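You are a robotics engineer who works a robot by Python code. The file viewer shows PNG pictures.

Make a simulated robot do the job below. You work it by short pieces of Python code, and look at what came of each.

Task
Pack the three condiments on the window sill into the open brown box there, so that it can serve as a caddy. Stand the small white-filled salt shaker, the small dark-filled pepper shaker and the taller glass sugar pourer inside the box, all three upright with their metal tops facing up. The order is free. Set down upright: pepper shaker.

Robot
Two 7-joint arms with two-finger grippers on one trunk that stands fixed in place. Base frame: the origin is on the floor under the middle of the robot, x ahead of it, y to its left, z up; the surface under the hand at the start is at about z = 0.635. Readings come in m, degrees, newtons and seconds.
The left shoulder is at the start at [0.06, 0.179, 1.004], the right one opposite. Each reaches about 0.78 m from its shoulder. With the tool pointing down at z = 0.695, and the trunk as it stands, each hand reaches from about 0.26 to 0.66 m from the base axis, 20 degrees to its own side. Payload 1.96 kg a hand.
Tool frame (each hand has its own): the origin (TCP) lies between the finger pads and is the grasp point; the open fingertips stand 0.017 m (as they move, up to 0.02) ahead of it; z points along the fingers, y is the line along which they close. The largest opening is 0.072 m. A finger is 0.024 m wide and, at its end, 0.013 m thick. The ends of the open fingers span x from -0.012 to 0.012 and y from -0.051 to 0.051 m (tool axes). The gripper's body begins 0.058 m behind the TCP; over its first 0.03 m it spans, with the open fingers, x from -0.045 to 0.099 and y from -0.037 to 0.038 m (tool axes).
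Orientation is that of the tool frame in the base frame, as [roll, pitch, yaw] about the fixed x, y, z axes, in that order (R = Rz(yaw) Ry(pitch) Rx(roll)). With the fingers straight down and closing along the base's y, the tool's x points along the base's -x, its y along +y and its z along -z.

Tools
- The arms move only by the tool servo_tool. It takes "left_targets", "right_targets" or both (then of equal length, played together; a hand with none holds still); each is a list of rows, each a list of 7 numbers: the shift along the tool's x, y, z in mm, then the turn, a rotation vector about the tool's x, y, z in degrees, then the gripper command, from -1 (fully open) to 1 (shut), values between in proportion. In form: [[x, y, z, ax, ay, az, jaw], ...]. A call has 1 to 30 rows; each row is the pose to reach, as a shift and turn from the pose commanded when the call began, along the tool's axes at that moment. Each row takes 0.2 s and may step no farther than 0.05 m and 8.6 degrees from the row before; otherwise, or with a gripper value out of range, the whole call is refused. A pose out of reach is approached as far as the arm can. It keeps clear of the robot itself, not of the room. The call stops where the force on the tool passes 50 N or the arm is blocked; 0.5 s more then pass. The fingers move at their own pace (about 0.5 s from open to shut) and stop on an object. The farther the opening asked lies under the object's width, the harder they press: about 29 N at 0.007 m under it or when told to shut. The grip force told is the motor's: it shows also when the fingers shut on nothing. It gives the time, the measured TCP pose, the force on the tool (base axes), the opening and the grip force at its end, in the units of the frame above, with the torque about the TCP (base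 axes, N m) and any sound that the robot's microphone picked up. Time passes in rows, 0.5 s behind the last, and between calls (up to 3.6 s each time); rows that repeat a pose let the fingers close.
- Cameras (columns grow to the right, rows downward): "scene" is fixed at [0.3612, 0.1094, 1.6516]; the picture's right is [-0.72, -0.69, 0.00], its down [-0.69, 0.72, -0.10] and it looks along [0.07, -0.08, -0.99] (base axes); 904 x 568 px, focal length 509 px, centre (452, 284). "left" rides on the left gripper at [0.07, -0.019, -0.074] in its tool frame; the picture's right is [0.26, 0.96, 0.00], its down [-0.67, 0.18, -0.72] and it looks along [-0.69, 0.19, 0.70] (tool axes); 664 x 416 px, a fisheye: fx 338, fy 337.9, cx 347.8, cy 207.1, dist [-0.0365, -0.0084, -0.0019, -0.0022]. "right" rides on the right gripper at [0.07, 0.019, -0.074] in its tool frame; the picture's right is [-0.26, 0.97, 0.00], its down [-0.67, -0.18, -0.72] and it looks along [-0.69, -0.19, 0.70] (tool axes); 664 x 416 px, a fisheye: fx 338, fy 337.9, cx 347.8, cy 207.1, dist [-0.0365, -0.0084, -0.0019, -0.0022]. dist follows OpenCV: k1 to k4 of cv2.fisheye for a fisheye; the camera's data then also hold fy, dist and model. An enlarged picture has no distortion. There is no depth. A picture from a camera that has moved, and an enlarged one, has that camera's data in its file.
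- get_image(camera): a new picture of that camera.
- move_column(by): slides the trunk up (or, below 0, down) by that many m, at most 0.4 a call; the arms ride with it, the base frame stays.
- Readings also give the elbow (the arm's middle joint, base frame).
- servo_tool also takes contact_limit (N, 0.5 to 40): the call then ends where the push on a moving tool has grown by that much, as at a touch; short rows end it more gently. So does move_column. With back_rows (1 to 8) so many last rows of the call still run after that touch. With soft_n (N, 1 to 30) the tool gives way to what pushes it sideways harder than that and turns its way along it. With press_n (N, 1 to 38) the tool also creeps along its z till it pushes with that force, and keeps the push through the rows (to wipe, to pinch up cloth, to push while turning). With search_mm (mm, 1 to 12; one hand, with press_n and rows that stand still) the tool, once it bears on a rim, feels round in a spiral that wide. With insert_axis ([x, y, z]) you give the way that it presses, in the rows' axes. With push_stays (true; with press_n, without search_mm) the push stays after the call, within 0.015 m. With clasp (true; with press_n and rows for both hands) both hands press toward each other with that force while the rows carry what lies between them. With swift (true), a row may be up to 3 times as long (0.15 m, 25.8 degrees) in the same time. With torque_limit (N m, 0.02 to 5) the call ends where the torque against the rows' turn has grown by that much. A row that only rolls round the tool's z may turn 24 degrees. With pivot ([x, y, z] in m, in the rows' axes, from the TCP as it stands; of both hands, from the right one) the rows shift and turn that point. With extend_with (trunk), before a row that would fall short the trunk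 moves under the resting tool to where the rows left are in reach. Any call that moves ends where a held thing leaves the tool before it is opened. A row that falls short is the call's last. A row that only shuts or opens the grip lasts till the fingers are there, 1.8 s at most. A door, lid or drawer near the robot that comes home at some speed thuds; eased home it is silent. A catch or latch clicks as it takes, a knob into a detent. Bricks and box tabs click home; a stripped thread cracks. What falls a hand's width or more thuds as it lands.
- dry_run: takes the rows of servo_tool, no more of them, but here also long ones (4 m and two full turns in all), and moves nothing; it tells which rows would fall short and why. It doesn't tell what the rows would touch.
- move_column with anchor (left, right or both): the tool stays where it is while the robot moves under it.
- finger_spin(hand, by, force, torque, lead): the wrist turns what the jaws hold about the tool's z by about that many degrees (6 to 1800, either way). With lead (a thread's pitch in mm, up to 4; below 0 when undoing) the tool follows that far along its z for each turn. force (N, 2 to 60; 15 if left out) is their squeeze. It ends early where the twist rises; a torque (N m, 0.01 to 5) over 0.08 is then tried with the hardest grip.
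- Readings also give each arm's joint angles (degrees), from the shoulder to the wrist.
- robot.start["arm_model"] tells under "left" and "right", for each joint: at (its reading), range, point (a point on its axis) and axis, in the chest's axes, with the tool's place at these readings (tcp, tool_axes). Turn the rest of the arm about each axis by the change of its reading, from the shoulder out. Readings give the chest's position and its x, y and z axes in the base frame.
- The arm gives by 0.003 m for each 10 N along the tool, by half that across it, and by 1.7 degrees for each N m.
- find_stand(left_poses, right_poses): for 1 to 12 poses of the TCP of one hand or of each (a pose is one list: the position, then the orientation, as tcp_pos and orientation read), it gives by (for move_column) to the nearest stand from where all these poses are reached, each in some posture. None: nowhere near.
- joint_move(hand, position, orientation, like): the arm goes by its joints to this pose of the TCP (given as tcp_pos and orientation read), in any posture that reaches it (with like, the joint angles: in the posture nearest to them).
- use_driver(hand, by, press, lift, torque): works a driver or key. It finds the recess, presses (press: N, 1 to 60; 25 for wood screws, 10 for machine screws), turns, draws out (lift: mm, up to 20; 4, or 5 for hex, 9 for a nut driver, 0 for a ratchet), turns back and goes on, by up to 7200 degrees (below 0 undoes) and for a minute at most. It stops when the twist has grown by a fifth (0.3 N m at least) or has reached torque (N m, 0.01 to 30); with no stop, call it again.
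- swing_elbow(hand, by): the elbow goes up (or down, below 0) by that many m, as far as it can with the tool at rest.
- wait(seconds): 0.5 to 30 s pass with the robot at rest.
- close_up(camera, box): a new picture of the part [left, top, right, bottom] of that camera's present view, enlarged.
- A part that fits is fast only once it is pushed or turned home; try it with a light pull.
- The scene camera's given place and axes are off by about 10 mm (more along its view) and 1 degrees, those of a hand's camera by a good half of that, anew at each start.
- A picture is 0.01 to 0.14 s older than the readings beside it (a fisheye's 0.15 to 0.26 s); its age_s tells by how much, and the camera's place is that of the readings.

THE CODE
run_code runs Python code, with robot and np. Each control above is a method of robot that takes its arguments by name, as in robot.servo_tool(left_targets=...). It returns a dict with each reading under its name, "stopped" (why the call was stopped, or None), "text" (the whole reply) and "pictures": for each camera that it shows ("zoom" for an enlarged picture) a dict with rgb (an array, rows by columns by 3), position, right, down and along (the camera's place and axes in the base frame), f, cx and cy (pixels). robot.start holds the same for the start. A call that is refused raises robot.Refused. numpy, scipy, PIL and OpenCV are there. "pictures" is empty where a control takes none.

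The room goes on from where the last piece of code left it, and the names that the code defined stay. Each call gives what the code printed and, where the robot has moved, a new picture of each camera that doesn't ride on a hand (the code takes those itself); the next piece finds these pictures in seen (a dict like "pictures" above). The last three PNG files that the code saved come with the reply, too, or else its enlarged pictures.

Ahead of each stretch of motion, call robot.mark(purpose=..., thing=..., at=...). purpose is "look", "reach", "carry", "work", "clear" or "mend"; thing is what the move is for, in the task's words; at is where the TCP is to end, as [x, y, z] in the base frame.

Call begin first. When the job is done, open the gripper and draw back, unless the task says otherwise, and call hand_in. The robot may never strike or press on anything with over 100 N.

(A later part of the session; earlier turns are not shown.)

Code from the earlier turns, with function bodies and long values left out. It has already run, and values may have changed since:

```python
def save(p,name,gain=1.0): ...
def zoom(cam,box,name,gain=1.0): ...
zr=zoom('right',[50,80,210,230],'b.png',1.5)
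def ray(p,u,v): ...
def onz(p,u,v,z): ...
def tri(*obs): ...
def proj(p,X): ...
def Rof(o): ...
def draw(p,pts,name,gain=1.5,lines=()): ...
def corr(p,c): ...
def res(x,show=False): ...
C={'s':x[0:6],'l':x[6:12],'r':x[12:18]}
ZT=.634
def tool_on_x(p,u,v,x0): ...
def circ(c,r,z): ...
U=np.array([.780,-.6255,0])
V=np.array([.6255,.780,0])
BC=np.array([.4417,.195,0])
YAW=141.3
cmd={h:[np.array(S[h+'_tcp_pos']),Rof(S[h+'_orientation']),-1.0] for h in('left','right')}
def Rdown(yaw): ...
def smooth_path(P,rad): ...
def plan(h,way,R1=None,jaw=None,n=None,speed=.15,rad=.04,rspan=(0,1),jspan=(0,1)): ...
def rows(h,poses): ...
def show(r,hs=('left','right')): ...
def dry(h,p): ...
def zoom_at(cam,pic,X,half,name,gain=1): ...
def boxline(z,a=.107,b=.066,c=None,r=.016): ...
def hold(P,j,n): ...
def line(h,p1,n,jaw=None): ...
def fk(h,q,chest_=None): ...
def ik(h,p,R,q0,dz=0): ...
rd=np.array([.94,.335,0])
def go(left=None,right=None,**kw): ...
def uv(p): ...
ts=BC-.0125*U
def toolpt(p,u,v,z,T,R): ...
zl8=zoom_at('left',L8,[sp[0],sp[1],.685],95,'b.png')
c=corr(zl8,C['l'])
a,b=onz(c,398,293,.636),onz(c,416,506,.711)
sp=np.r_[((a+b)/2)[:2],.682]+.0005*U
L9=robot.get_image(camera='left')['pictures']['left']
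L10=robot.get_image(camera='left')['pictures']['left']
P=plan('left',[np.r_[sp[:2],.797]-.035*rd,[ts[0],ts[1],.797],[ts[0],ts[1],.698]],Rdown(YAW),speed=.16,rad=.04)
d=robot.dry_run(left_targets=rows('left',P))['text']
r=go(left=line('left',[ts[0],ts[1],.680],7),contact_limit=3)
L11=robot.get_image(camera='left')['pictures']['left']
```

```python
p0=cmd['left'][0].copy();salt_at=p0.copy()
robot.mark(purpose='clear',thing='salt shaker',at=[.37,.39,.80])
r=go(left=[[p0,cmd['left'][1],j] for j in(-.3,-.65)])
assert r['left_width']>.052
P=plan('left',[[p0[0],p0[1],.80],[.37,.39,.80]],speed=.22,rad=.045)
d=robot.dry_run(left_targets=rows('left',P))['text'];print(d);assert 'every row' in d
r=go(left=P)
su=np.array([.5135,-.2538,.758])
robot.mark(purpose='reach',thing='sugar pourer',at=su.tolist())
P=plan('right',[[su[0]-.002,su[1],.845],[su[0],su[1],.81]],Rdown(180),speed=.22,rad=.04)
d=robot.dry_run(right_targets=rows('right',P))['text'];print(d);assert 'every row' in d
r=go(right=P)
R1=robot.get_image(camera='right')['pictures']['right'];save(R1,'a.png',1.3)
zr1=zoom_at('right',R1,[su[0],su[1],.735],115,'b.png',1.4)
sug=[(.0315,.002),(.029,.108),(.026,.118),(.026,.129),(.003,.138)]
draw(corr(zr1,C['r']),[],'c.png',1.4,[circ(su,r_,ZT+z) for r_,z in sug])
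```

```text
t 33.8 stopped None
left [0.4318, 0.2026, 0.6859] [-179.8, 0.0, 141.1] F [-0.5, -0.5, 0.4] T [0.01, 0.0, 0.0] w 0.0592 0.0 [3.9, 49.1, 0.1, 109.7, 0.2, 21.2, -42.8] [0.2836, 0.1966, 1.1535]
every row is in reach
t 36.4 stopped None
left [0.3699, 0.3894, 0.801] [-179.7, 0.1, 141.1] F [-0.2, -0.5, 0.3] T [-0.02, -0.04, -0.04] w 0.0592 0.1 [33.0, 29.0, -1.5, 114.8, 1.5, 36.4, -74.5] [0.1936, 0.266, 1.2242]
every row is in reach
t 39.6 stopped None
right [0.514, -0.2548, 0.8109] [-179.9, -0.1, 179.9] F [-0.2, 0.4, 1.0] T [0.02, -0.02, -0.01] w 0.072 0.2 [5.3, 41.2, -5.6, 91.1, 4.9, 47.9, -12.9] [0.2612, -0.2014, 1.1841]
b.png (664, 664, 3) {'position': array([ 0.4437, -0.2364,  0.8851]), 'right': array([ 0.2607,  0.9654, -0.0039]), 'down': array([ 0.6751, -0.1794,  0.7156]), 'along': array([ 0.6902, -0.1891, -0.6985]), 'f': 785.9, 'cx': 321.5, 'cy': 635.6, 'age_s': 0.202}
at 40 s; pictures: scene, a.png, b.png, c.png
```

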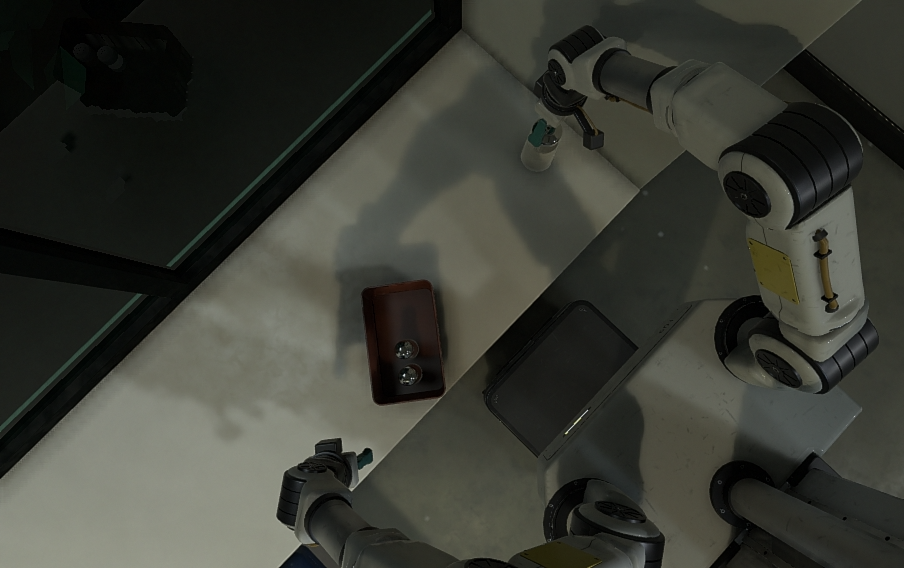

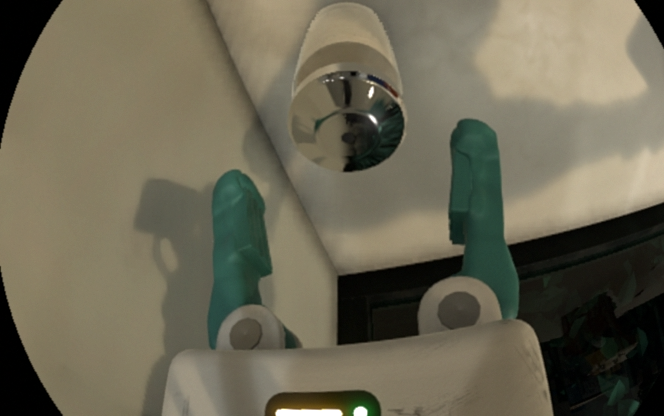

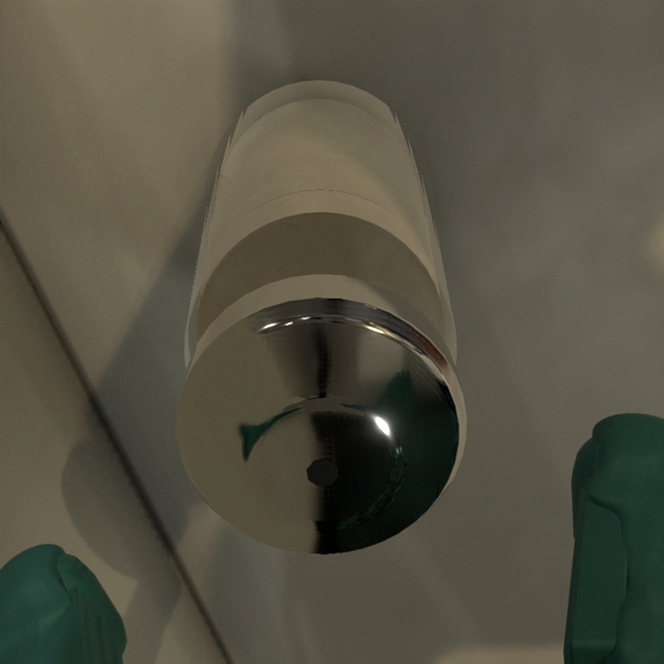

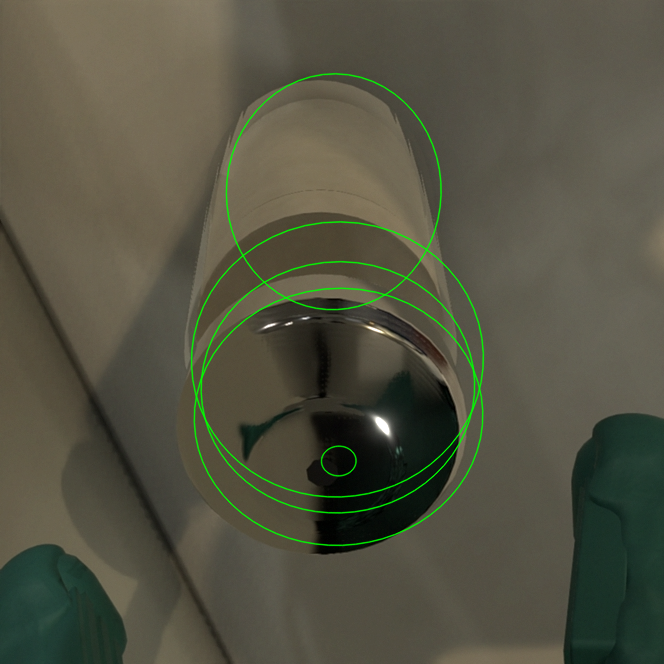

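```python
rr=r
for cc in(C['r'],np.zeros(6)):
    print(tri((corr(zr,cc),310,490),(corr(zr1,cc),322,472)))
# finger symmetry check of right camera
Tr=np.array(r['right_tcp_pos']);Rr=Rof(r['right_orientation'])
g1=zoom('right',[190,160,310,360],'a.png',1.6);g2=zoom('right',[400,110,540,340],'b.png',1.6)
zc2=zoom('scene',[340,270,470,415],'c.png',2.2)
tg=BC+.053*U;print(tg)
qr=np.array(r['right_joint angles'])
for dz in(.08,.10,.115):
    for p_ in([su[0],su[1],.872],[tg[0],tg[1]-.03,.872],[tg[0],tg[1],.86],[tg[0],tg[1],.84],[tg[0],tg[1],.80],[tg[0],tg[1],.757]):
        print(dz,np.array(p_),ik('right',np.array(p_),Rdown(180),qr,dz))
```

```text
(array([ 0.5152, -0.2573,  0.7704]), [0.0007, 0.0007])
(array([ 0.519 , -0.2573,  0.767 ]), [0.0011, 0.0011])
a.png (664, 664, 3) {'position': array([ 0.4437, -0.2364,  0.8851]), 'right': array([ 0.2607,  0.9654, -0.0039]), 'down': array([ 0.6751, -0.1794,  0.7156]), 'along': array([ 0.6902, -0.1891, -0.6985]), 'f': 954.6, 'cx': 652.8, 'cy': 146.1, 'age_s': 0.202}
b.png (664, 664, 3) {'position': array([ 0.4437, -0.2364,  0.8851]), 'right': array([ 0.2607,  0.9654, -0.0039]), 'down': array([ 0.6751, -0.1794,  0.7156]), 'along': array([ 0.6902, -0.1891, -0.6985]), 'f': 803.8, 'cx': -12.5, 'cy': 274.2, 'age_s': 0.202}
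c.png (568, 904, 3) {'position': array([0.3612, 0.1094, 1.6516]), 'right': array([-0.7228, -0.6911,  0.    ]), 'down': array([-0.6873,  0.7188, -0.1047]), 'along': array([ 0.0724, -0.0757, -0.9945]), 'f': 1993.8, 'cx': 636.1, 'cy': 54.8, 'age_s': 0.026}
[0.483  0.1618 0.    ]
0.08 [ 0.5135 -0.2538  0.872 ] (array([ 9.5, 43.4,  0. , 91.1,  0. , 45.6, -9.5]), 0.0)
0.08 [0.483  0.1318 0.872 ] (array([-36.3,  56. ,   0. ,  67.6,   0. ,  56.4,  36.3]), 0.0)
0.08 [0.483  0.1618 0.86  ] (array([-38.9,  62. ,  -0. ,  58.7,   0. ,  59.3,  38.9]), 0.0)
0.08 [0.483  0.1618 0.84  ] (array([-38.9,  64.6,  -0. ,  57.9,   0. ,  57.6,  38.9]), 0.0)
0.08 [0.483  0.1618 0.8   ] (array([-38.9,  70.3,  -0. ,  55. ,   0. ,  54.8,  38.9]), 0.0)
0.08 [0.483  0.1618 0.757 ] (array([-38.9,  77.5,   0. ,  49.7,   0. ,  52.8,  38.9]), 0.0)
0.1 [ 0.5135 -0.2538  0.872 ] (array([ 9.5, 46.1, -0. , 90.6,  0. , 43.3, -9.5]), 0.0)
0.1 [0.483  0.1318 0.872 ] (array([-36.3,  58.5,   0. ,  67. ,   0. ,  54.5,  36.3]), 0.0)
0.1 [0.483  0.1618 0.86  ] (array([-38.9,  64.6,  -0. ,  57.9,   0. ,  57.6,  38.9]), 0.0)
0.1 [0.483  0.1618 0.84  ] (array([-38.9,  67.3,  -0. ,  56.6,   0. ,  56.1,  38.9]), 0.0)
0.1 [0.483  0.1618 0.8   ] (array([-38.9,  73.5,  -0. ,  52.8,   0. ,  53.7,  38.9]), 0.0)
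0.1 [0.483  0.1618 0.757 ] (array([-38.9,  81.4,   0. ,  46.2,   0. ,  52.5,  38.9]), 0.0)
0.115 [ 0.5135 -0.2538  0.872 ] (array([ 9.5, 48.2,  0. , 90.1,  0. , 41.6, -9.5]), 0.0)
0.115 [0.483  0.1318 0.872 ] (array([-36.3,  60.4,  -0. ,  66.4,   0. ,  53.1,  36.3]), 0.0)
0.115 [0.483  0.1618 0.86  ] (array([-38.9,  66.6,  -0. ,  57. ,   0. ,  56.4,  38.9]), 0.0)
0.115 [0.483  0.1618 0.84  ] (array([-38.9,  69.5,  -0. ,  55.4,   0. ,  55.1,  38.9]), 0.0)
0.115 [0.483  0.1618 0.8   ] (array([-38.9,  76.1,  -0. ,  50.8,   0. ,  53.1,  38.9]), 0.0)
0.115 [0.483  0.1618 0.757 ] (array([-38.9,  84.5,  -0. ,  43. ,   0. ,  52.5,  38.9]), 0.0)
at 40 s; pictures: a.png, b.png, c.png
```

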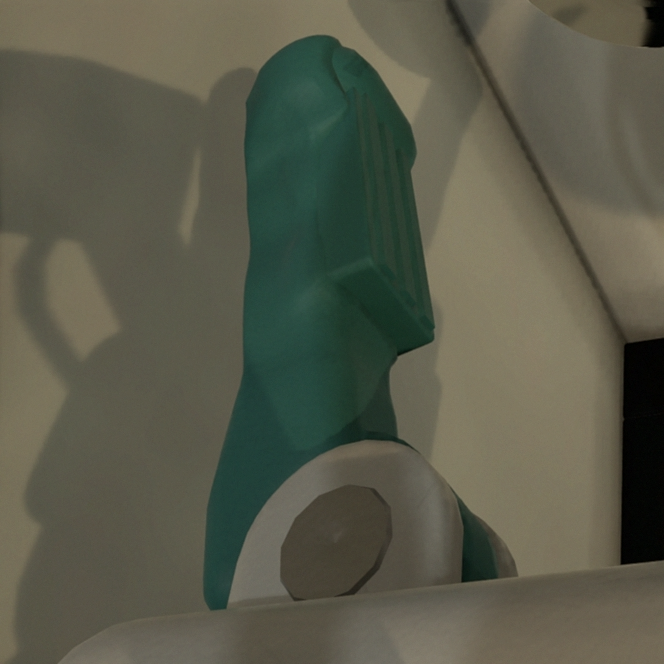

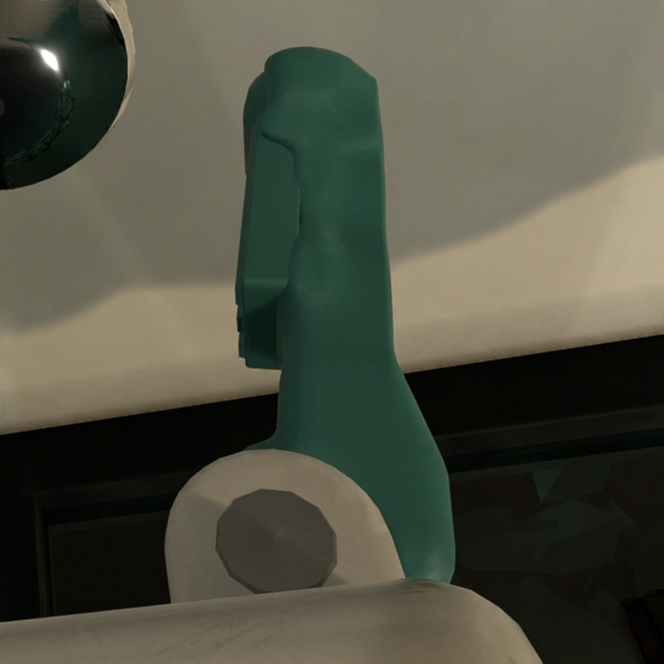

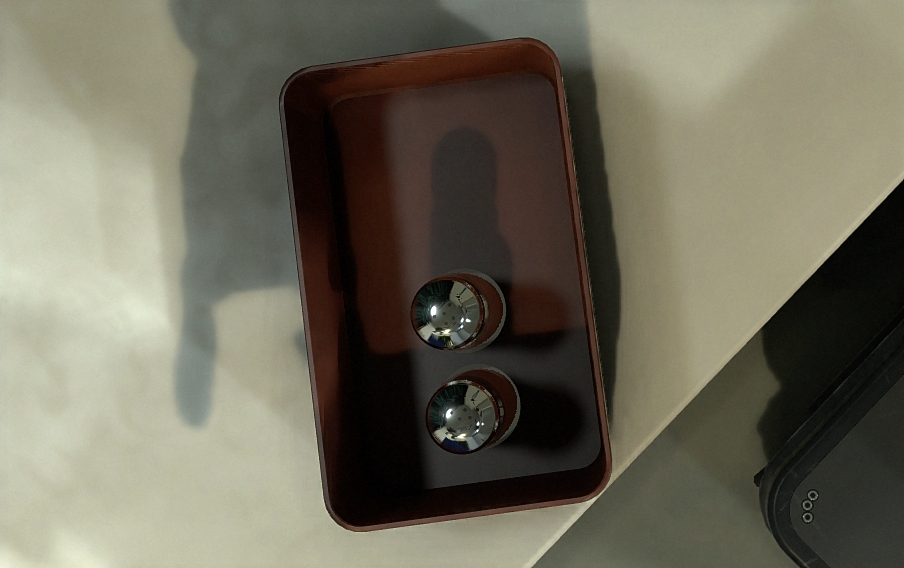

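```python
zp2=zoom('scene',[470,95,630,195],'a.png',2.2)
pts=[Tr+Rr@np.array([x_,.05,.0154]) for x_ in(-.009,0,.009)]+[Tr+Rr@(np.array([.07,.019,-.074])-.0165*np.array([-.69,-.19,.7]))]
draw(corr(zp2,C['s']),pts,'b.png',2.2,[circ([.5152,-.2573],.026,.762)])
```

```text
a.png (568, 904, 3) {'position': array([0.3612, 0.1094, 1.6516]), 'right': array([-0.7228, -0.6911,  0.    ]), 'down': array([-0.6873,  0.7188, -0.1047]), 'along': array([ 0.0724, -0.0757, -0.9945]), 'f': 2875.7, 'cx': -101.7, 'cy': 1069.3, 'age_s': 0.026}
at 40 s; pictures: a.png, b.png
```

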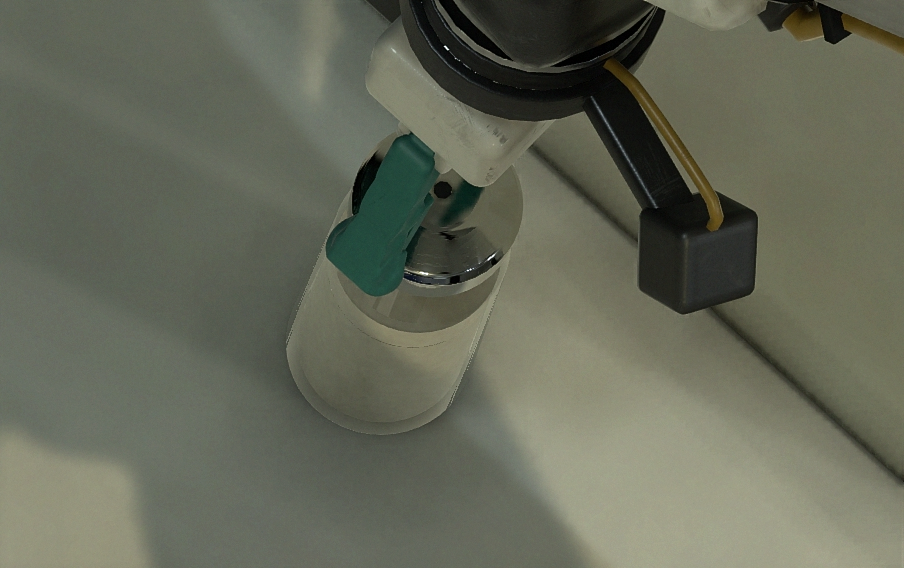

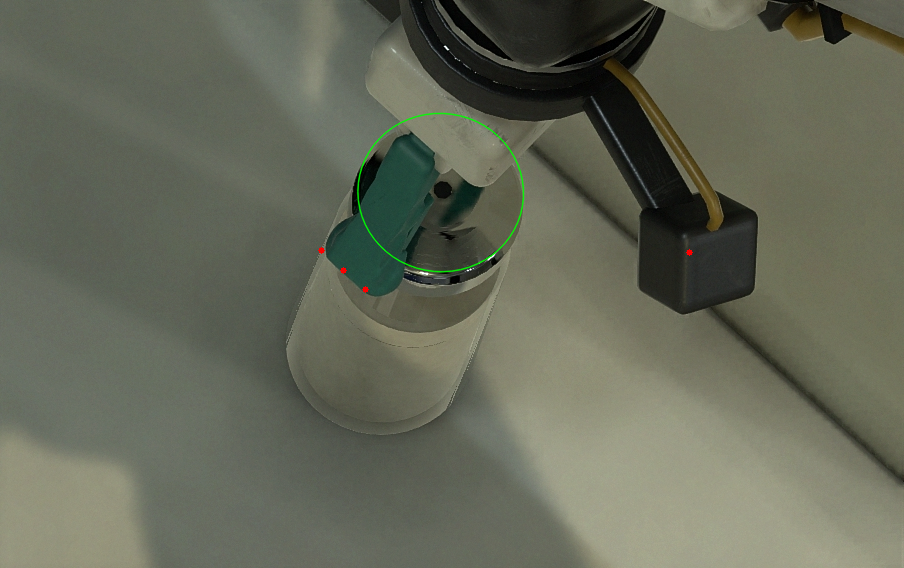

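```python
su=np.array([.5158,-.257,.755])
robot.mark(purpose='reach',thing='sugar pourer',at=su.tolist())
P=plan('right',[[su[0],su[1]+.0004,.795],su+[0,.0004,0]],Rdown(180),speed=.075,rad=.01)
P=hold(P,-1.,1);P=hold(P,-.7,1);P=hold(P,1.,3)
r=go(right=P)
R2=robot.get_image(camera='right')['pictures']['right'];save(R2,'a.png',1.3)
zr2=zoom('right',[200,60,500,340],'b.png',1.4)
draw(corr(zr2,C['r']),[],'c.png',1.4,[circ(r['right_tcp_pos'],r_,ZT-.002+z) for r_,z in sug])
```

```text
t 42.5 stopped None
right [0.5163, -0.2578, 0.7556] [179.9, -0.2, 180.0] F [-0.6, 0.6, -0.2] T [0.02, 0.01, 0.03] w 0.0572 29.2 [6.4, 49.2, -4.8, 88.9, 5.5, 42.1, -13.7] [0.2863, -0.2099, 1.1534]
b.png (664, 664, 3) {'position': array([ 0.4456, -0.239 ,  0.8293]), 'right': array([0.2622, 0.965 , 0.0027]), 'down': array([ 0.6756, -0.1855,  0.7136]), 'along': array([ 0.6891, -0.1854, -0.7005]), 'f': 635.4, 'cx': 326.0, 'cy': 350.0, 'age_s': 0.191}
at 43 s; pictures: scene, a.png, b.png, c.png
```

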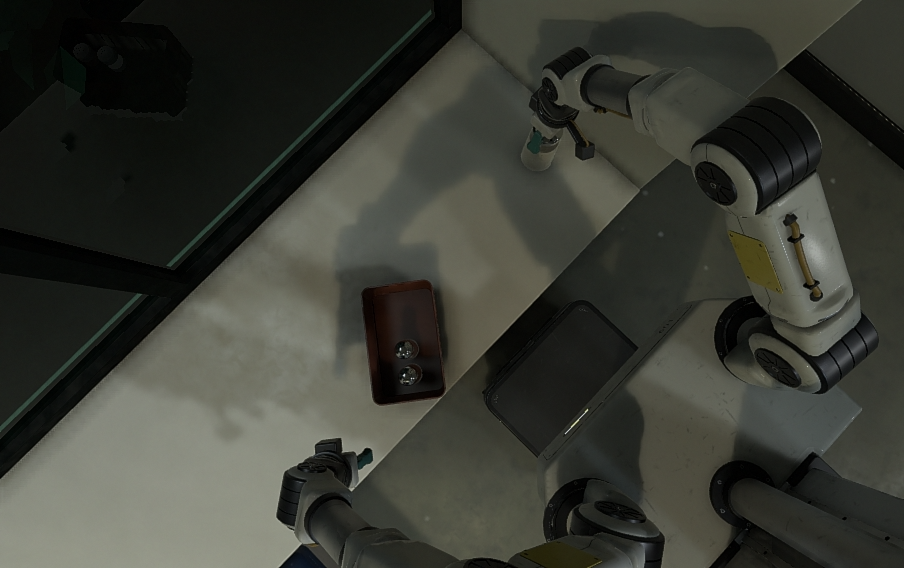

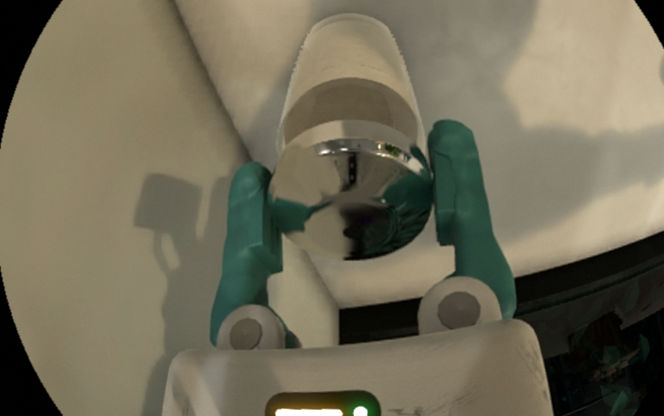

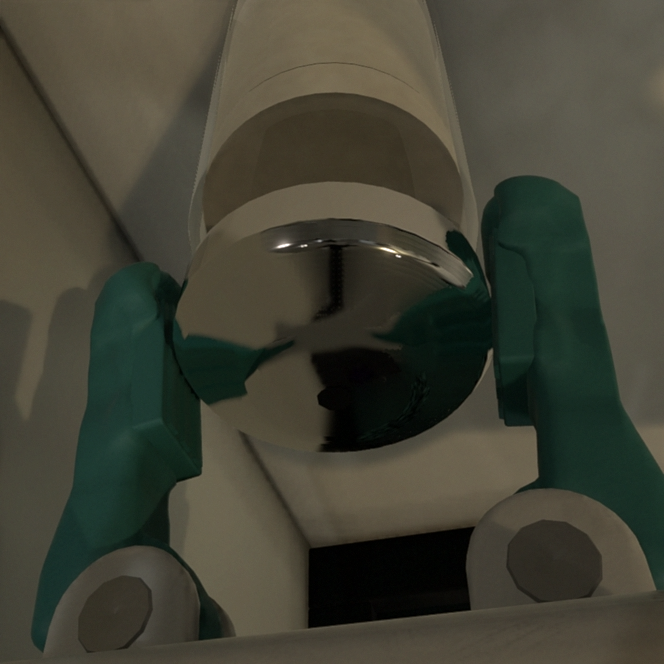

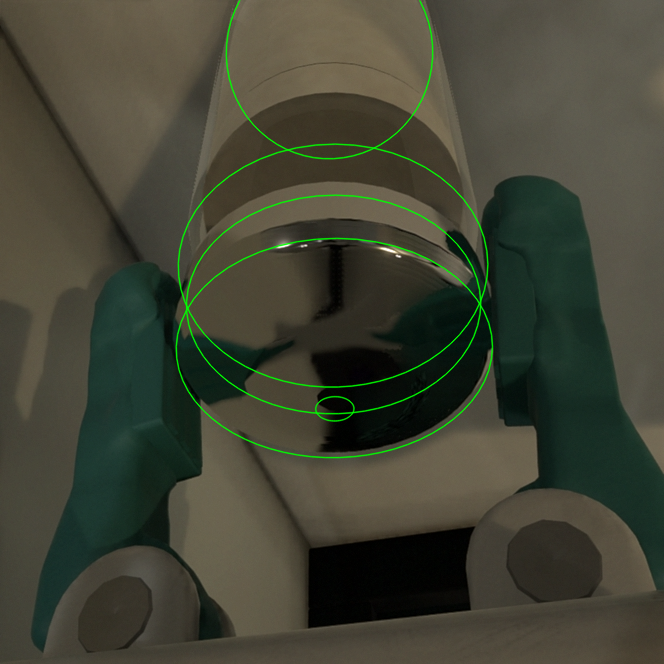

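```python
tg=BC+.053*U-.002*V
robot.mark(purpose='carry',thing='sugar pourer',at=[float(tg[0]),float(tg[1]),.759])
r=robot.move_column(by=.02);show(r);print(r['chest position'])
R3=robot.get_image(camera='right')['pictures']['right'];save(R3,'a.png',1.3)
zr3=zoom('right',[200,60,500,340],'b.png',1.4)
```

```text
t 43.5 stopped None
left [0.3693, 0.3892, 0.8222] [-179.8, 0.0, 141.1] F [0.1, 0.3, 0.3] T [0.0, 0.02, -0.02] w 0.0592 0.1 [31.9, 28.9, -2.6, 114.9, 2.3, 36.3, -75.0] [0.1953, 0.2659, 1.244]
right [0.5169, -0.2577, 0.7737] [179.9, -0.2, 180.0] F [0.9, -0.5, -4.6] T [0.05, 0.0, 0.0] w 0.0572 29.0 [5.9, 49.3, -5.3, 88.9, 6.2, 42.1, -14.0] [0.2879, -0.2069, 1.1726]
[0.0036, -0.0011, 1.0227]
b.png (664, 664, 3) {'position': array([ 0.4458, -0.2406,  0.8501]), 'right': array([0.2613, 0.9653, 0.    ]), 'down': array([ 0.675 , -0.1828,  0.7148]), 'along': array([ 0.69  , -0.1868, -0.6993]), 'f': 635.4, 'cx': 326.0, 'cy': 350.0, 'age_s': 0.197}
at 43 s; pictures: scene, a.png, b.png
```

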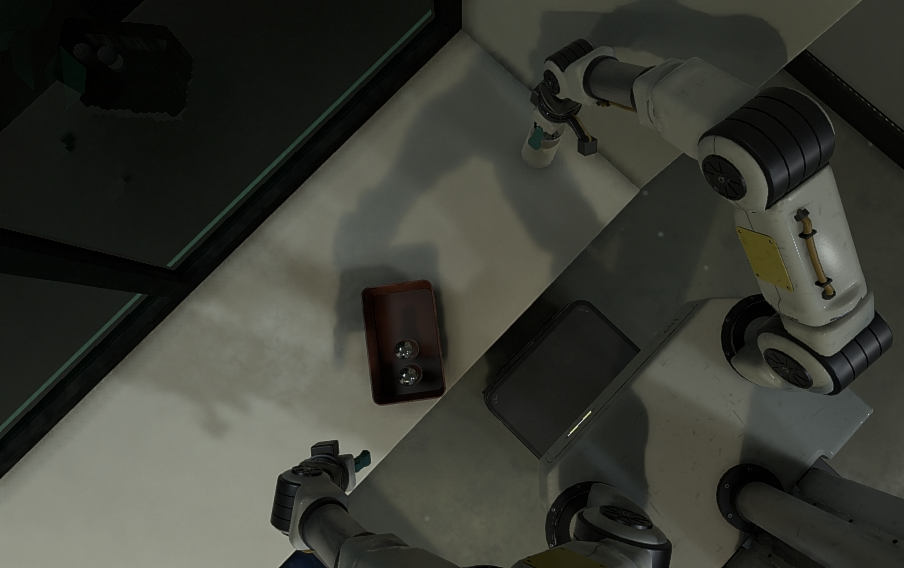

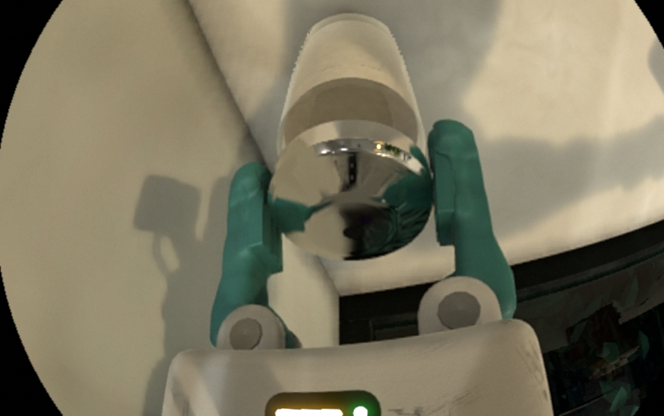

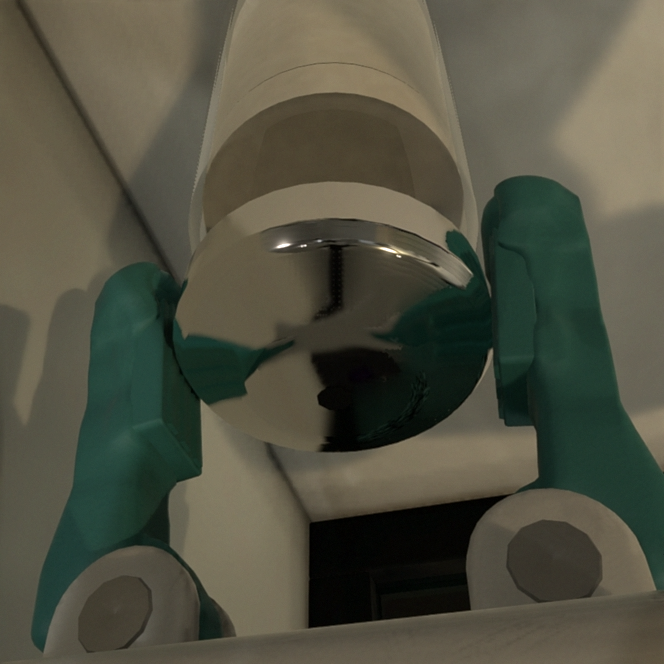

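```python
r=robot.move_column(by=.10);show(r);print(r['chest position'])
for h in cmd:cmd[h][0]=cmd[h][0]+[0,0,.12]
e1=tg-.008*V
P=plan('right',[[e1[0],e1[1],.872],[e1[0],e1[1],.848]],Rdown(180),speed=.17,rad=.02)
dry('right',P)
dry('right',P+[[np.array([tg[0],tg[1],z]),Rdown(180),1.] for z in(.82,.79,.75)])
for p_,R_,j_ in P[-8:]:print(uv(p_),round(p_[2]-.122,3),ik('right',p_,R_,qr,.12)[0])
zr4=zoom('right',[200,60,500,340],'b.png',1.4)
```

```text
t 45.3 stopped None
left [0.3715, 0.3885, 0.9211] [-179.8, 0.0, 141.1] F [-0.5, -0.4, -0.1] T [0.0, 0.01, 0.02] w 0.0592 0.2 [32.0, 29.0, -2.6, 115.0, 2.4, 36.2, -75.1] [0.1961, 0.2648, 1.3441]
right [0.5151, -0.2582, 0.8741] [179.9, -0.2, 180.0] F [0.2, -0.3, -5.6] T [-0.01, 0.01, 0.02] w 0.0572 29.1 [5.9, 49.2, -5.3, 89.1, 6.1, 41.9, -14.0] [0.2841, -0.2054, 1.2764]
[0.0032, 0.0015, 1.1232]
every row is in reach
every row is in reach
[ 0.1333 -0.0927] 0.751 [-27.   52.2   0.   83.4   0.   44.4  27. ]
[ 0.112  -0.0708] 0.751 [-30.3  54.4  -0.   79.2   0.   46.5  30.3]
[ 0.0927 -0.0509] 0.75 [-33.2  56.7  -0.   74.6   0.   48.7  33.2]
[ 0.0756 -0.0333] 0.75 [-35.6  59.2   0.   69.8   0.   51.   35.6]
[ 0.0615 -0.0188] 0.749 [-37.5  61.7  -0.   65.3   0.   53.1  37.5]
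[ 0.0539 -0.011 ] 0.739 [-38.5  64.4  -0.   62.    0.   53.6  38.5]
[ 0.053 -0.01 ] 0.729 [-38.6  66.    0.   60.9   0.   53.   38.7]
[ 0.053 -0.01 ] 0.726 [-38.6  66.5  -0.   60.7   0.   52.8  38.7]
b.png (664, 664, 3) {'position': array([ 0.4459, -0.2389,  0.9495]), 'right': array([0.2615, 0.9652, 0.002 ]), 'down': array([ 0.6757, -0.1846,  0.7137]), 'along': array([ 0.6892, -0.1853, -0.7005]), 'f': 635.4, 'cx': 326.0, 'cy': 350.0, 'age_s': 0.207}
at 45 s; pictures: scene, b.png
```

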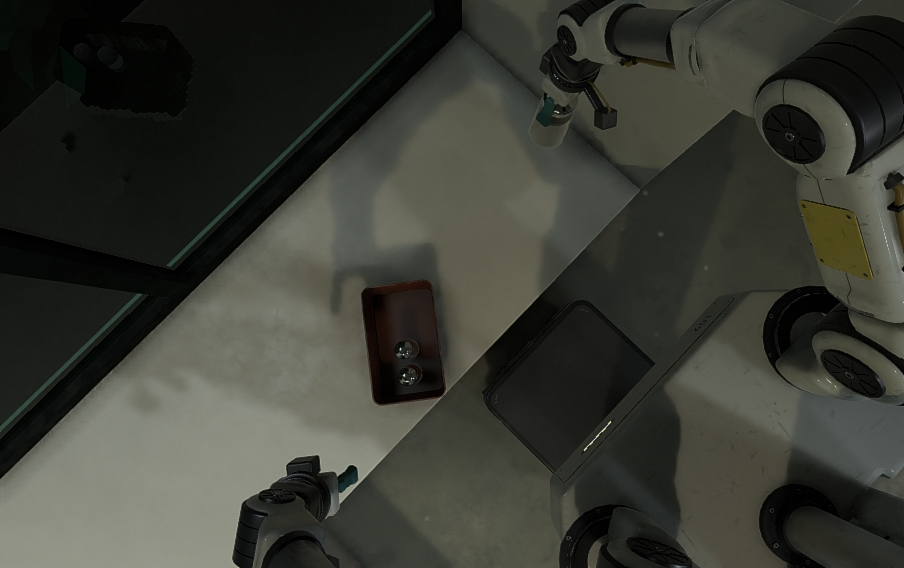

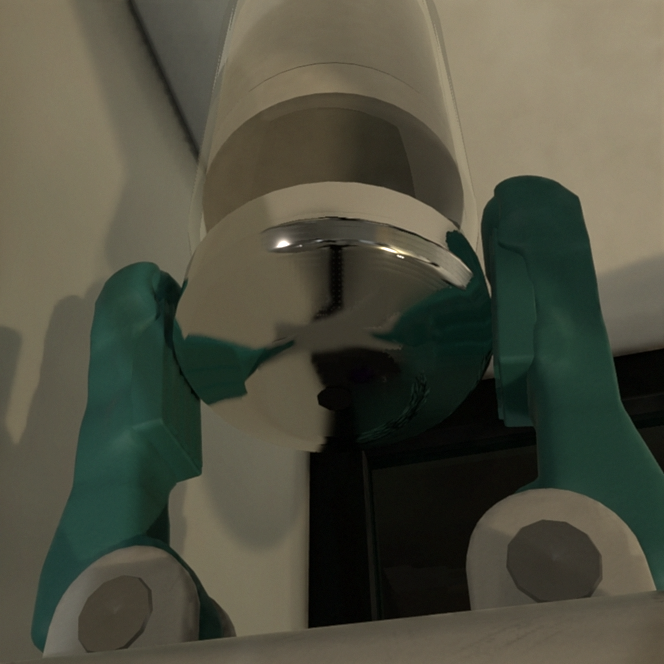

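```python
r=go(right=P)
print(uv(np.array(r['right_tcp_pos'])))
R5=robot.get_image(camera='right')['pictures']['right'];save(R5,'a.png',1.5)
zc3=zoom('scene',[340,270,470,415],'b.png',2.2)
L12=robot.get_image(camera='left')['pictures']['left'];save(L12,'c.png',1.2)
```

```text
t 49.6 stopped None
right [0.4771, 0.1535, 0.849] [180.0, -0.2, 180.0] F [-0.2, 0.2, -3.9] T [0.03, 0.01, -0.01] w 0.0572 29.1 [-41.0, 66.1, -4.4, 61.5, 5.2, 52.5, 36.0] [0.2588, -0.0092, 1.2005]
[ 0.0536 -0.0102]
b.png (568, 904, 3) {'position': array([0.3612, 0.1094, 1.6516]), 'right': array([-0.7228, -0.6911,  0.    ]), 'down': array([-0.6873,  0.7188, -0.1047]), 'along': array([ 0.0724, -0.0757, -0.9945]), 'f': 1993.8, 'cx': 636.1, 'cy': 54.8, 'age_s': 0.03}
at 50 s; pictures: scene, a.png, b.png, c.png
```

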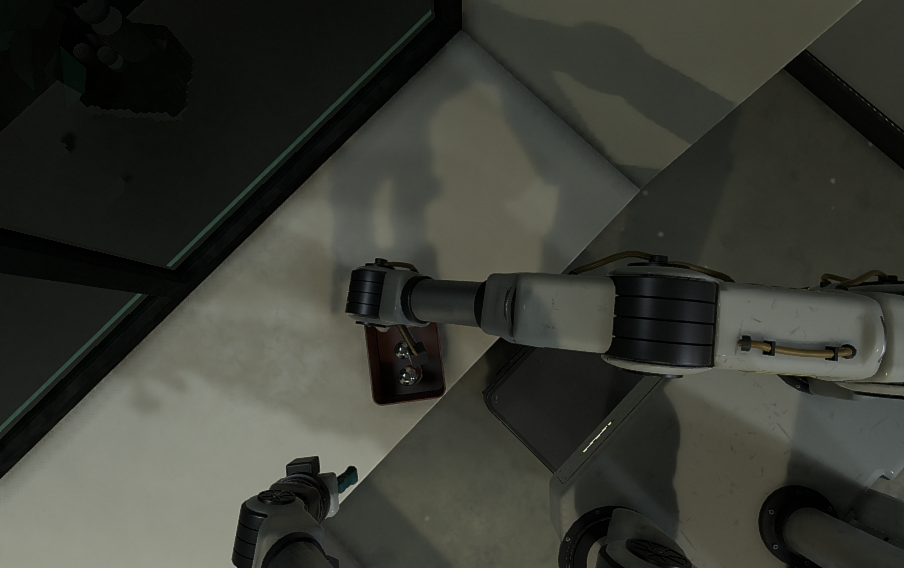

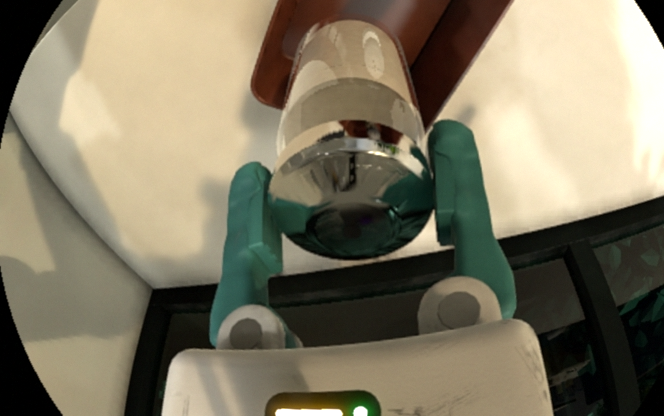

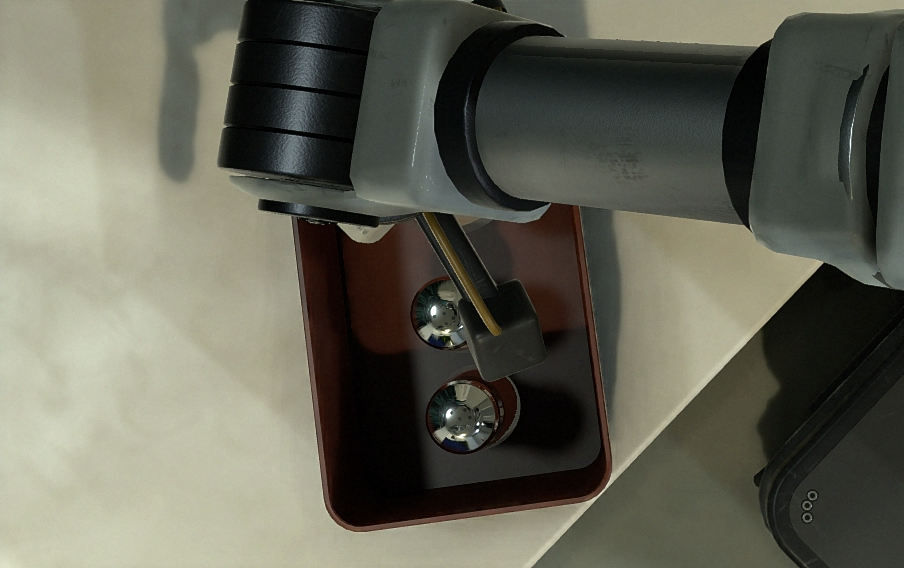

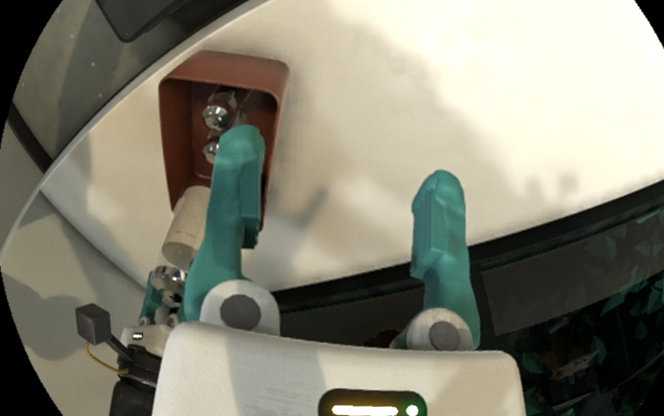

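```python
zr5=zoom('right',[200,60,500,340],'a.png',1.4)
Tn=np.array(r['right_tcp_pos']);zb_=Tn[2]-.7556+.634
zr6=zoom('right',[240,0,460,150],'b.png',1.4)
draw(corr(zr6,C['r']),[],'b.png',1.4,[circ(Tn,.030,zb_+.002),boxline(.7165,.105,.064)])
zl12=zoom('left',[130,130,270,310],'c.png',1.4)
draw(corr(zl12,C['l']),[],'c.png',1.4,[circ(Tn,r_,zb_+z) for r_,z in sug]+[boxline(.7165,.105,.064)])
```

```text
a.png (664, 664, 3) {'position': array([0.4065, 0.1712, 0.9231]), 'right': array([0.261 , 0.9653, 0.0001]), 'down': array([ 0.6756, -0.1828,  0.7142]), 'along': array([ 0.6895, -0.1864, -0.6999]), 'f': 635.4, 'cx': 326.0, 'cy': 350.0, 'age_s': 0.206}
b.png (664, 664, 3) {'position': array([0.4065, 0.1712, 0.9231]), 'right': array([0.261 , 0.9653, 0.0001]), 'down': array([ 0.6756, -0.1828,  0.7142]), 'along': array([ 0.6895, -0.1864, -0.6999]), 'f': 825.6, 'cx': 324.4, 'cy': 715.5, 'age_s': 0.206}
c.png (664, 664, 3) {'position': array([0.3033, 0.4198, 0.9955]), 'right': array([ 0.402 ,  0.9156, -0.0065]), 'down': array([ 0.6424, -0.2769,  0.7146]), 'along': array([ 0.6525, -0.2914, -0.6995]), 'f': 1004.2, 'cx': 855.2, 'cy': 280.7, 'age_s': 0.237}
at 50 s; pictures: a.png, b.png, c.png
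```

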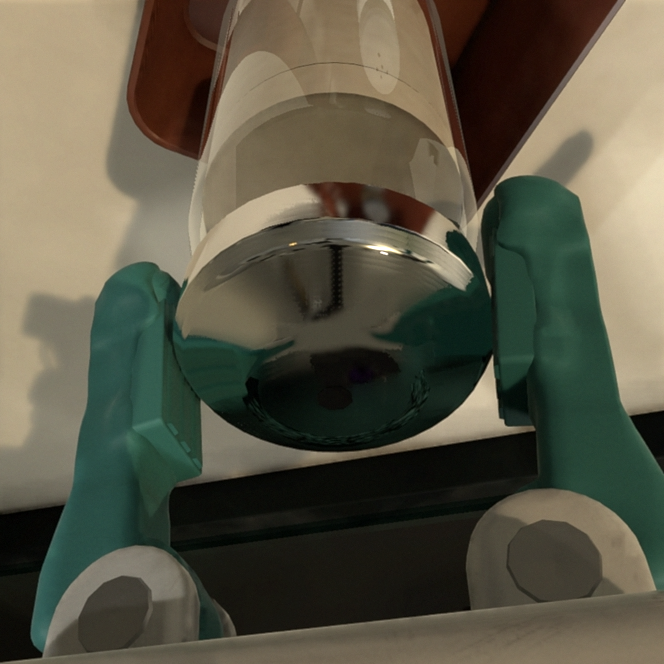

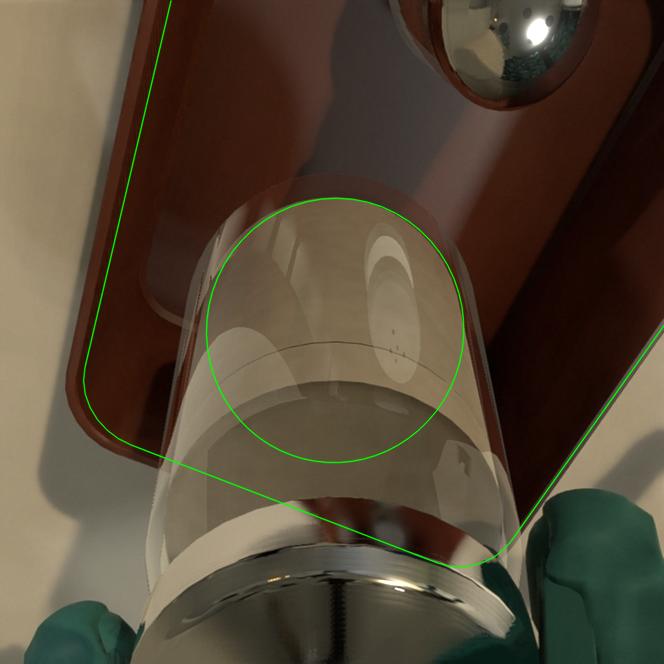

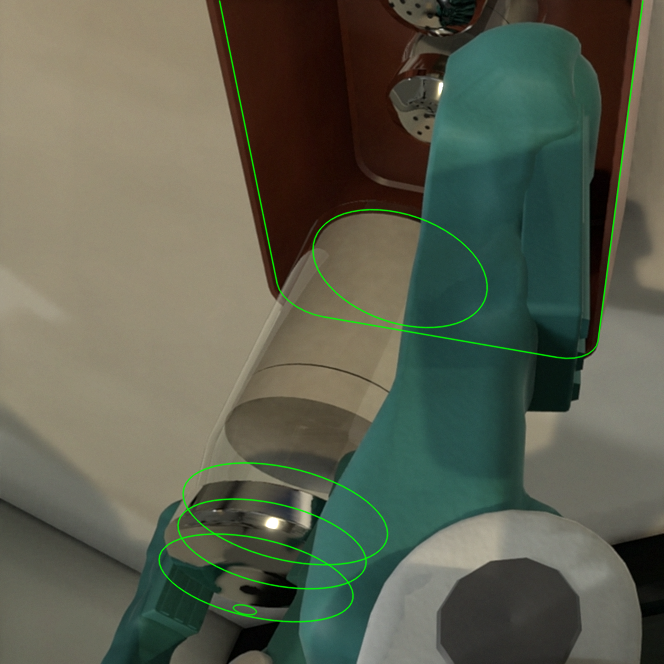

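```python
tg=BC+.054*U-.001*V
P=plan('right',[[tg[0],tg[1],.815],[tg[0],tg[1],.771]],Rdown(180),speed=.09,rad=.02)
d=robot.dry_run(right_targets=rows('right',P+[[np.array([tg[0],tg[1],.752]),Rdown(180),1.]]))['text'];print(d);assert 'every row' in d
r=go(right=P)
assert not r['stopped'] and r['right_contact_force'][2]<-2.5
r=go(right=line('right',[tg[0],tg[1],.752],8),contact_limit=5)
print(uv(np.array(r['right_tcp_pos'])))
R6=robot.get_image(camera='right')['pictures']['right'];save(R6,'a.png',1.5)
zr7=zoom('right',[200,60,500,340],'b.png',1.4)
zl13=zoom('left',[140,40,310,270],'c.png',1.4)
```

```text
every row is in reach
t 51.5 stopped None
right [0.4822, 0.1602, 0.7721] [180.0, -0.2, 180.0] F [0.5, -1.2, -3.9] T [0.0, -0.01, 0.01] w 0.0572 28.9 [-40.4, 81.9, -4.1, 46.5, 5.2, 51.6, 36.5] [0.2694, -0.0042, 1.1296]
t 53.7 stopped stopped in row 8 (right hand): the force on the tool changed by as much as was asked; the commanded pose now lies on the row's line, as far along as the tool got
right [0.4824, 0.1615, 0.7575] [-179.9, -0.2, 180.0] F [0.0, -0.3, -2.4] T [-0.03, -0.04, 0.0] w 0.0572 28.8 [-40.4, 85.0, -4.1, 43.0, 5.2, 52.2, 36.9] [0.2688, -0.0079, 1.1128]
[ 0.0527 -0.0007]
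b.png (664, 664, 3) {'position': array([0.412 , 0.1792, 0.8327]), 'right': array([ 0.2611,  0.9653, -0.002 ]), 'down': array([ 0.6765, -0.1816,  0.7137]), 'along': array([ 0.6886, -0.1877, -0.7004]), 'f': 635.4, 'cx': 326.0, 'cy': 350.0, 'age_s': 0.207}
c.png (664, 664, 3) {'position': array([0.3032, 0.4197, 0.9955]), 'right': array([ 0.4021,  0.9156, -0.0064]), 'down': array([ 0.6424, -0.277 ,  0.7146]), 'along': array([ 0.6525, -0.2915, -0.6995]), 'f': 751.8, 'cx': 683.5, 'cy': 496.9, 'age_s': 0.239}
at 54 s; pictures: scene, a.png, b.png, c.png
```

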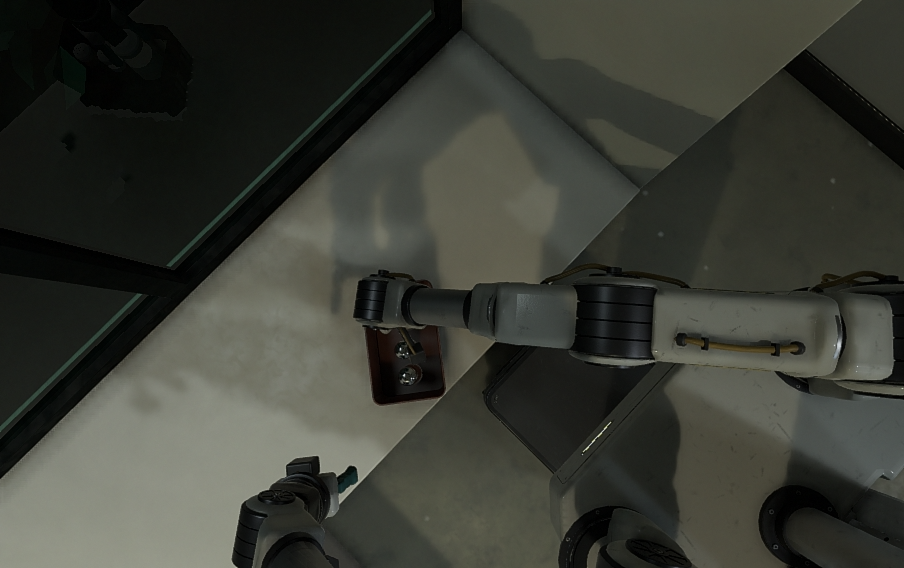

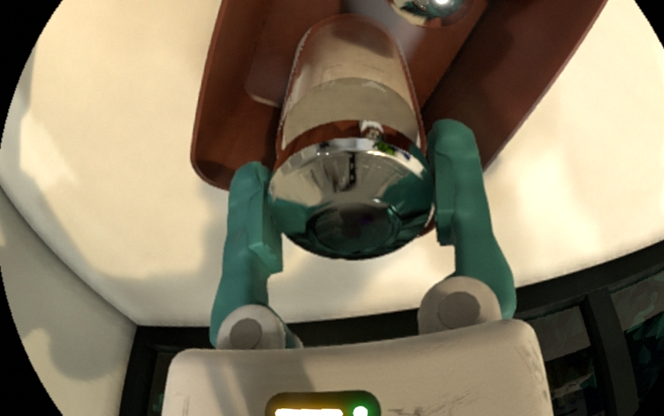

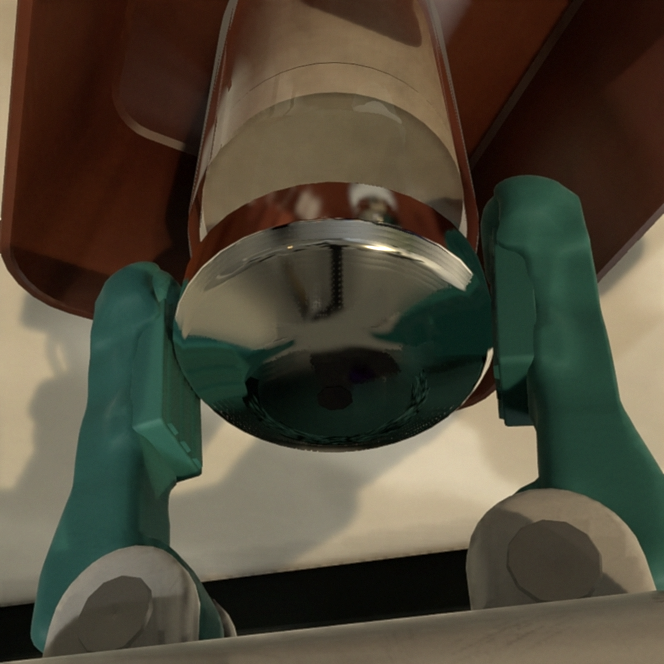

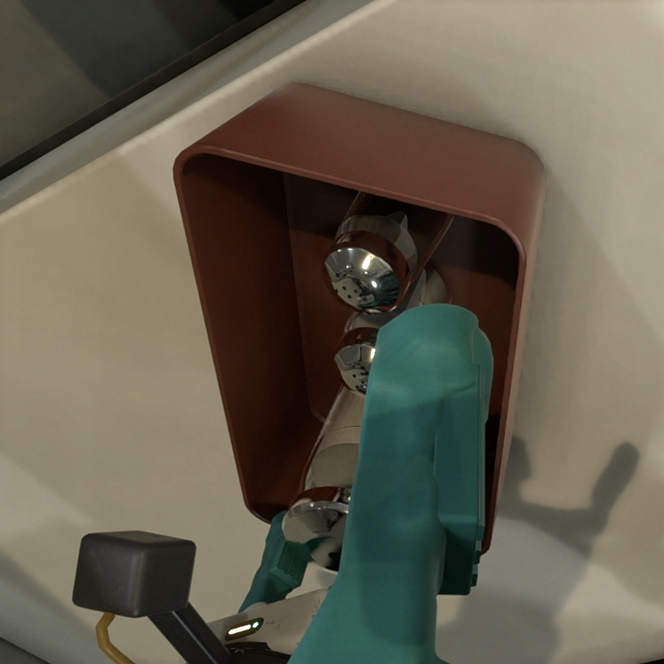

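```python
p0=cmd['right'][0].copy();sugar_at=p0.copy()
robot.mark(purpose='clear',thing='sugar pourer',at=[.45,.0,.87])
r=go(right=[[p0,cmd['right'][1],j] for j in(-.75,-1.)])
assert r['right_width']>.068
P=plan('right',[[p0[0],p0[1],.84],[.45,0,.87]],speed=.18,rad=.03)
d=robot.dry_run(right_targets=rows('right',P))['text'];print(d);assert 'every row' in d
r=go(right=P)
zc4=zoom('scene',[340,270,470,415],'a.png',2.2)
zl14=zoom('left',[140,40,310,270],'b.png',1.4)
R8=robot.get_image(camera='right')['pictures']['right'];save(R8,'c.png',1.5)
```

```text
t 55.4 stopped None
right [0.4835, 0.159, 0.7583] [-179.8, -0.2, -179.9] F [-0.5, -0.4, -0.5] T [0.01, 0.0, 0.0] w 0.072 0.0 [-40.4, 84.7, -4.1, 43.5, 5.1, 51.9, 36.8] [0.2681, -0.0058, 1.116]
every row is in reach
t 58.0 stopped None
right [0.4513, -0.0013, 0.8695] [-179.9, -0.1, -179.9] F [0.2, -0.8, -0.6] T [-0.01, -0.02, 0.04] w 0.072 0.1 [-27.6, 44.7, -3.9, 99.4, 4.5, 36.0, 21.1] [0.2486, -0.0807, 1.2917]
a.png (568, 904, 3) {'position': array([0.3612, 0.1094, 1.6516]), 'right': array([-0.7228, -0.6911,  0.    ]), 'down': array([-0.6873,  0.7188, -0.1047]), 'along': array([ 0.0724, -0.0757, -0.9945]), 'f': 1993.8, 'cx': 636.1, 'cy': 54.8, 'age_s': 0.047}
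b.png (664, 664, 3) {'position': array([0.3032, 0.4197, 0.9956]), 'right': array([ 0.402 ,  0.9156, -0.0065]), 'down': array([ 0.6424, -0.2769,  0.7146]), 'along': array([ 0.6524, -0.2915, -0.6995]), 'f': 751.8, 'cx': 683.5, 'cy': 496.9, 'age_s': 0.254}
at 58 s; pictures: scene, a.png, b.png, c.png
```

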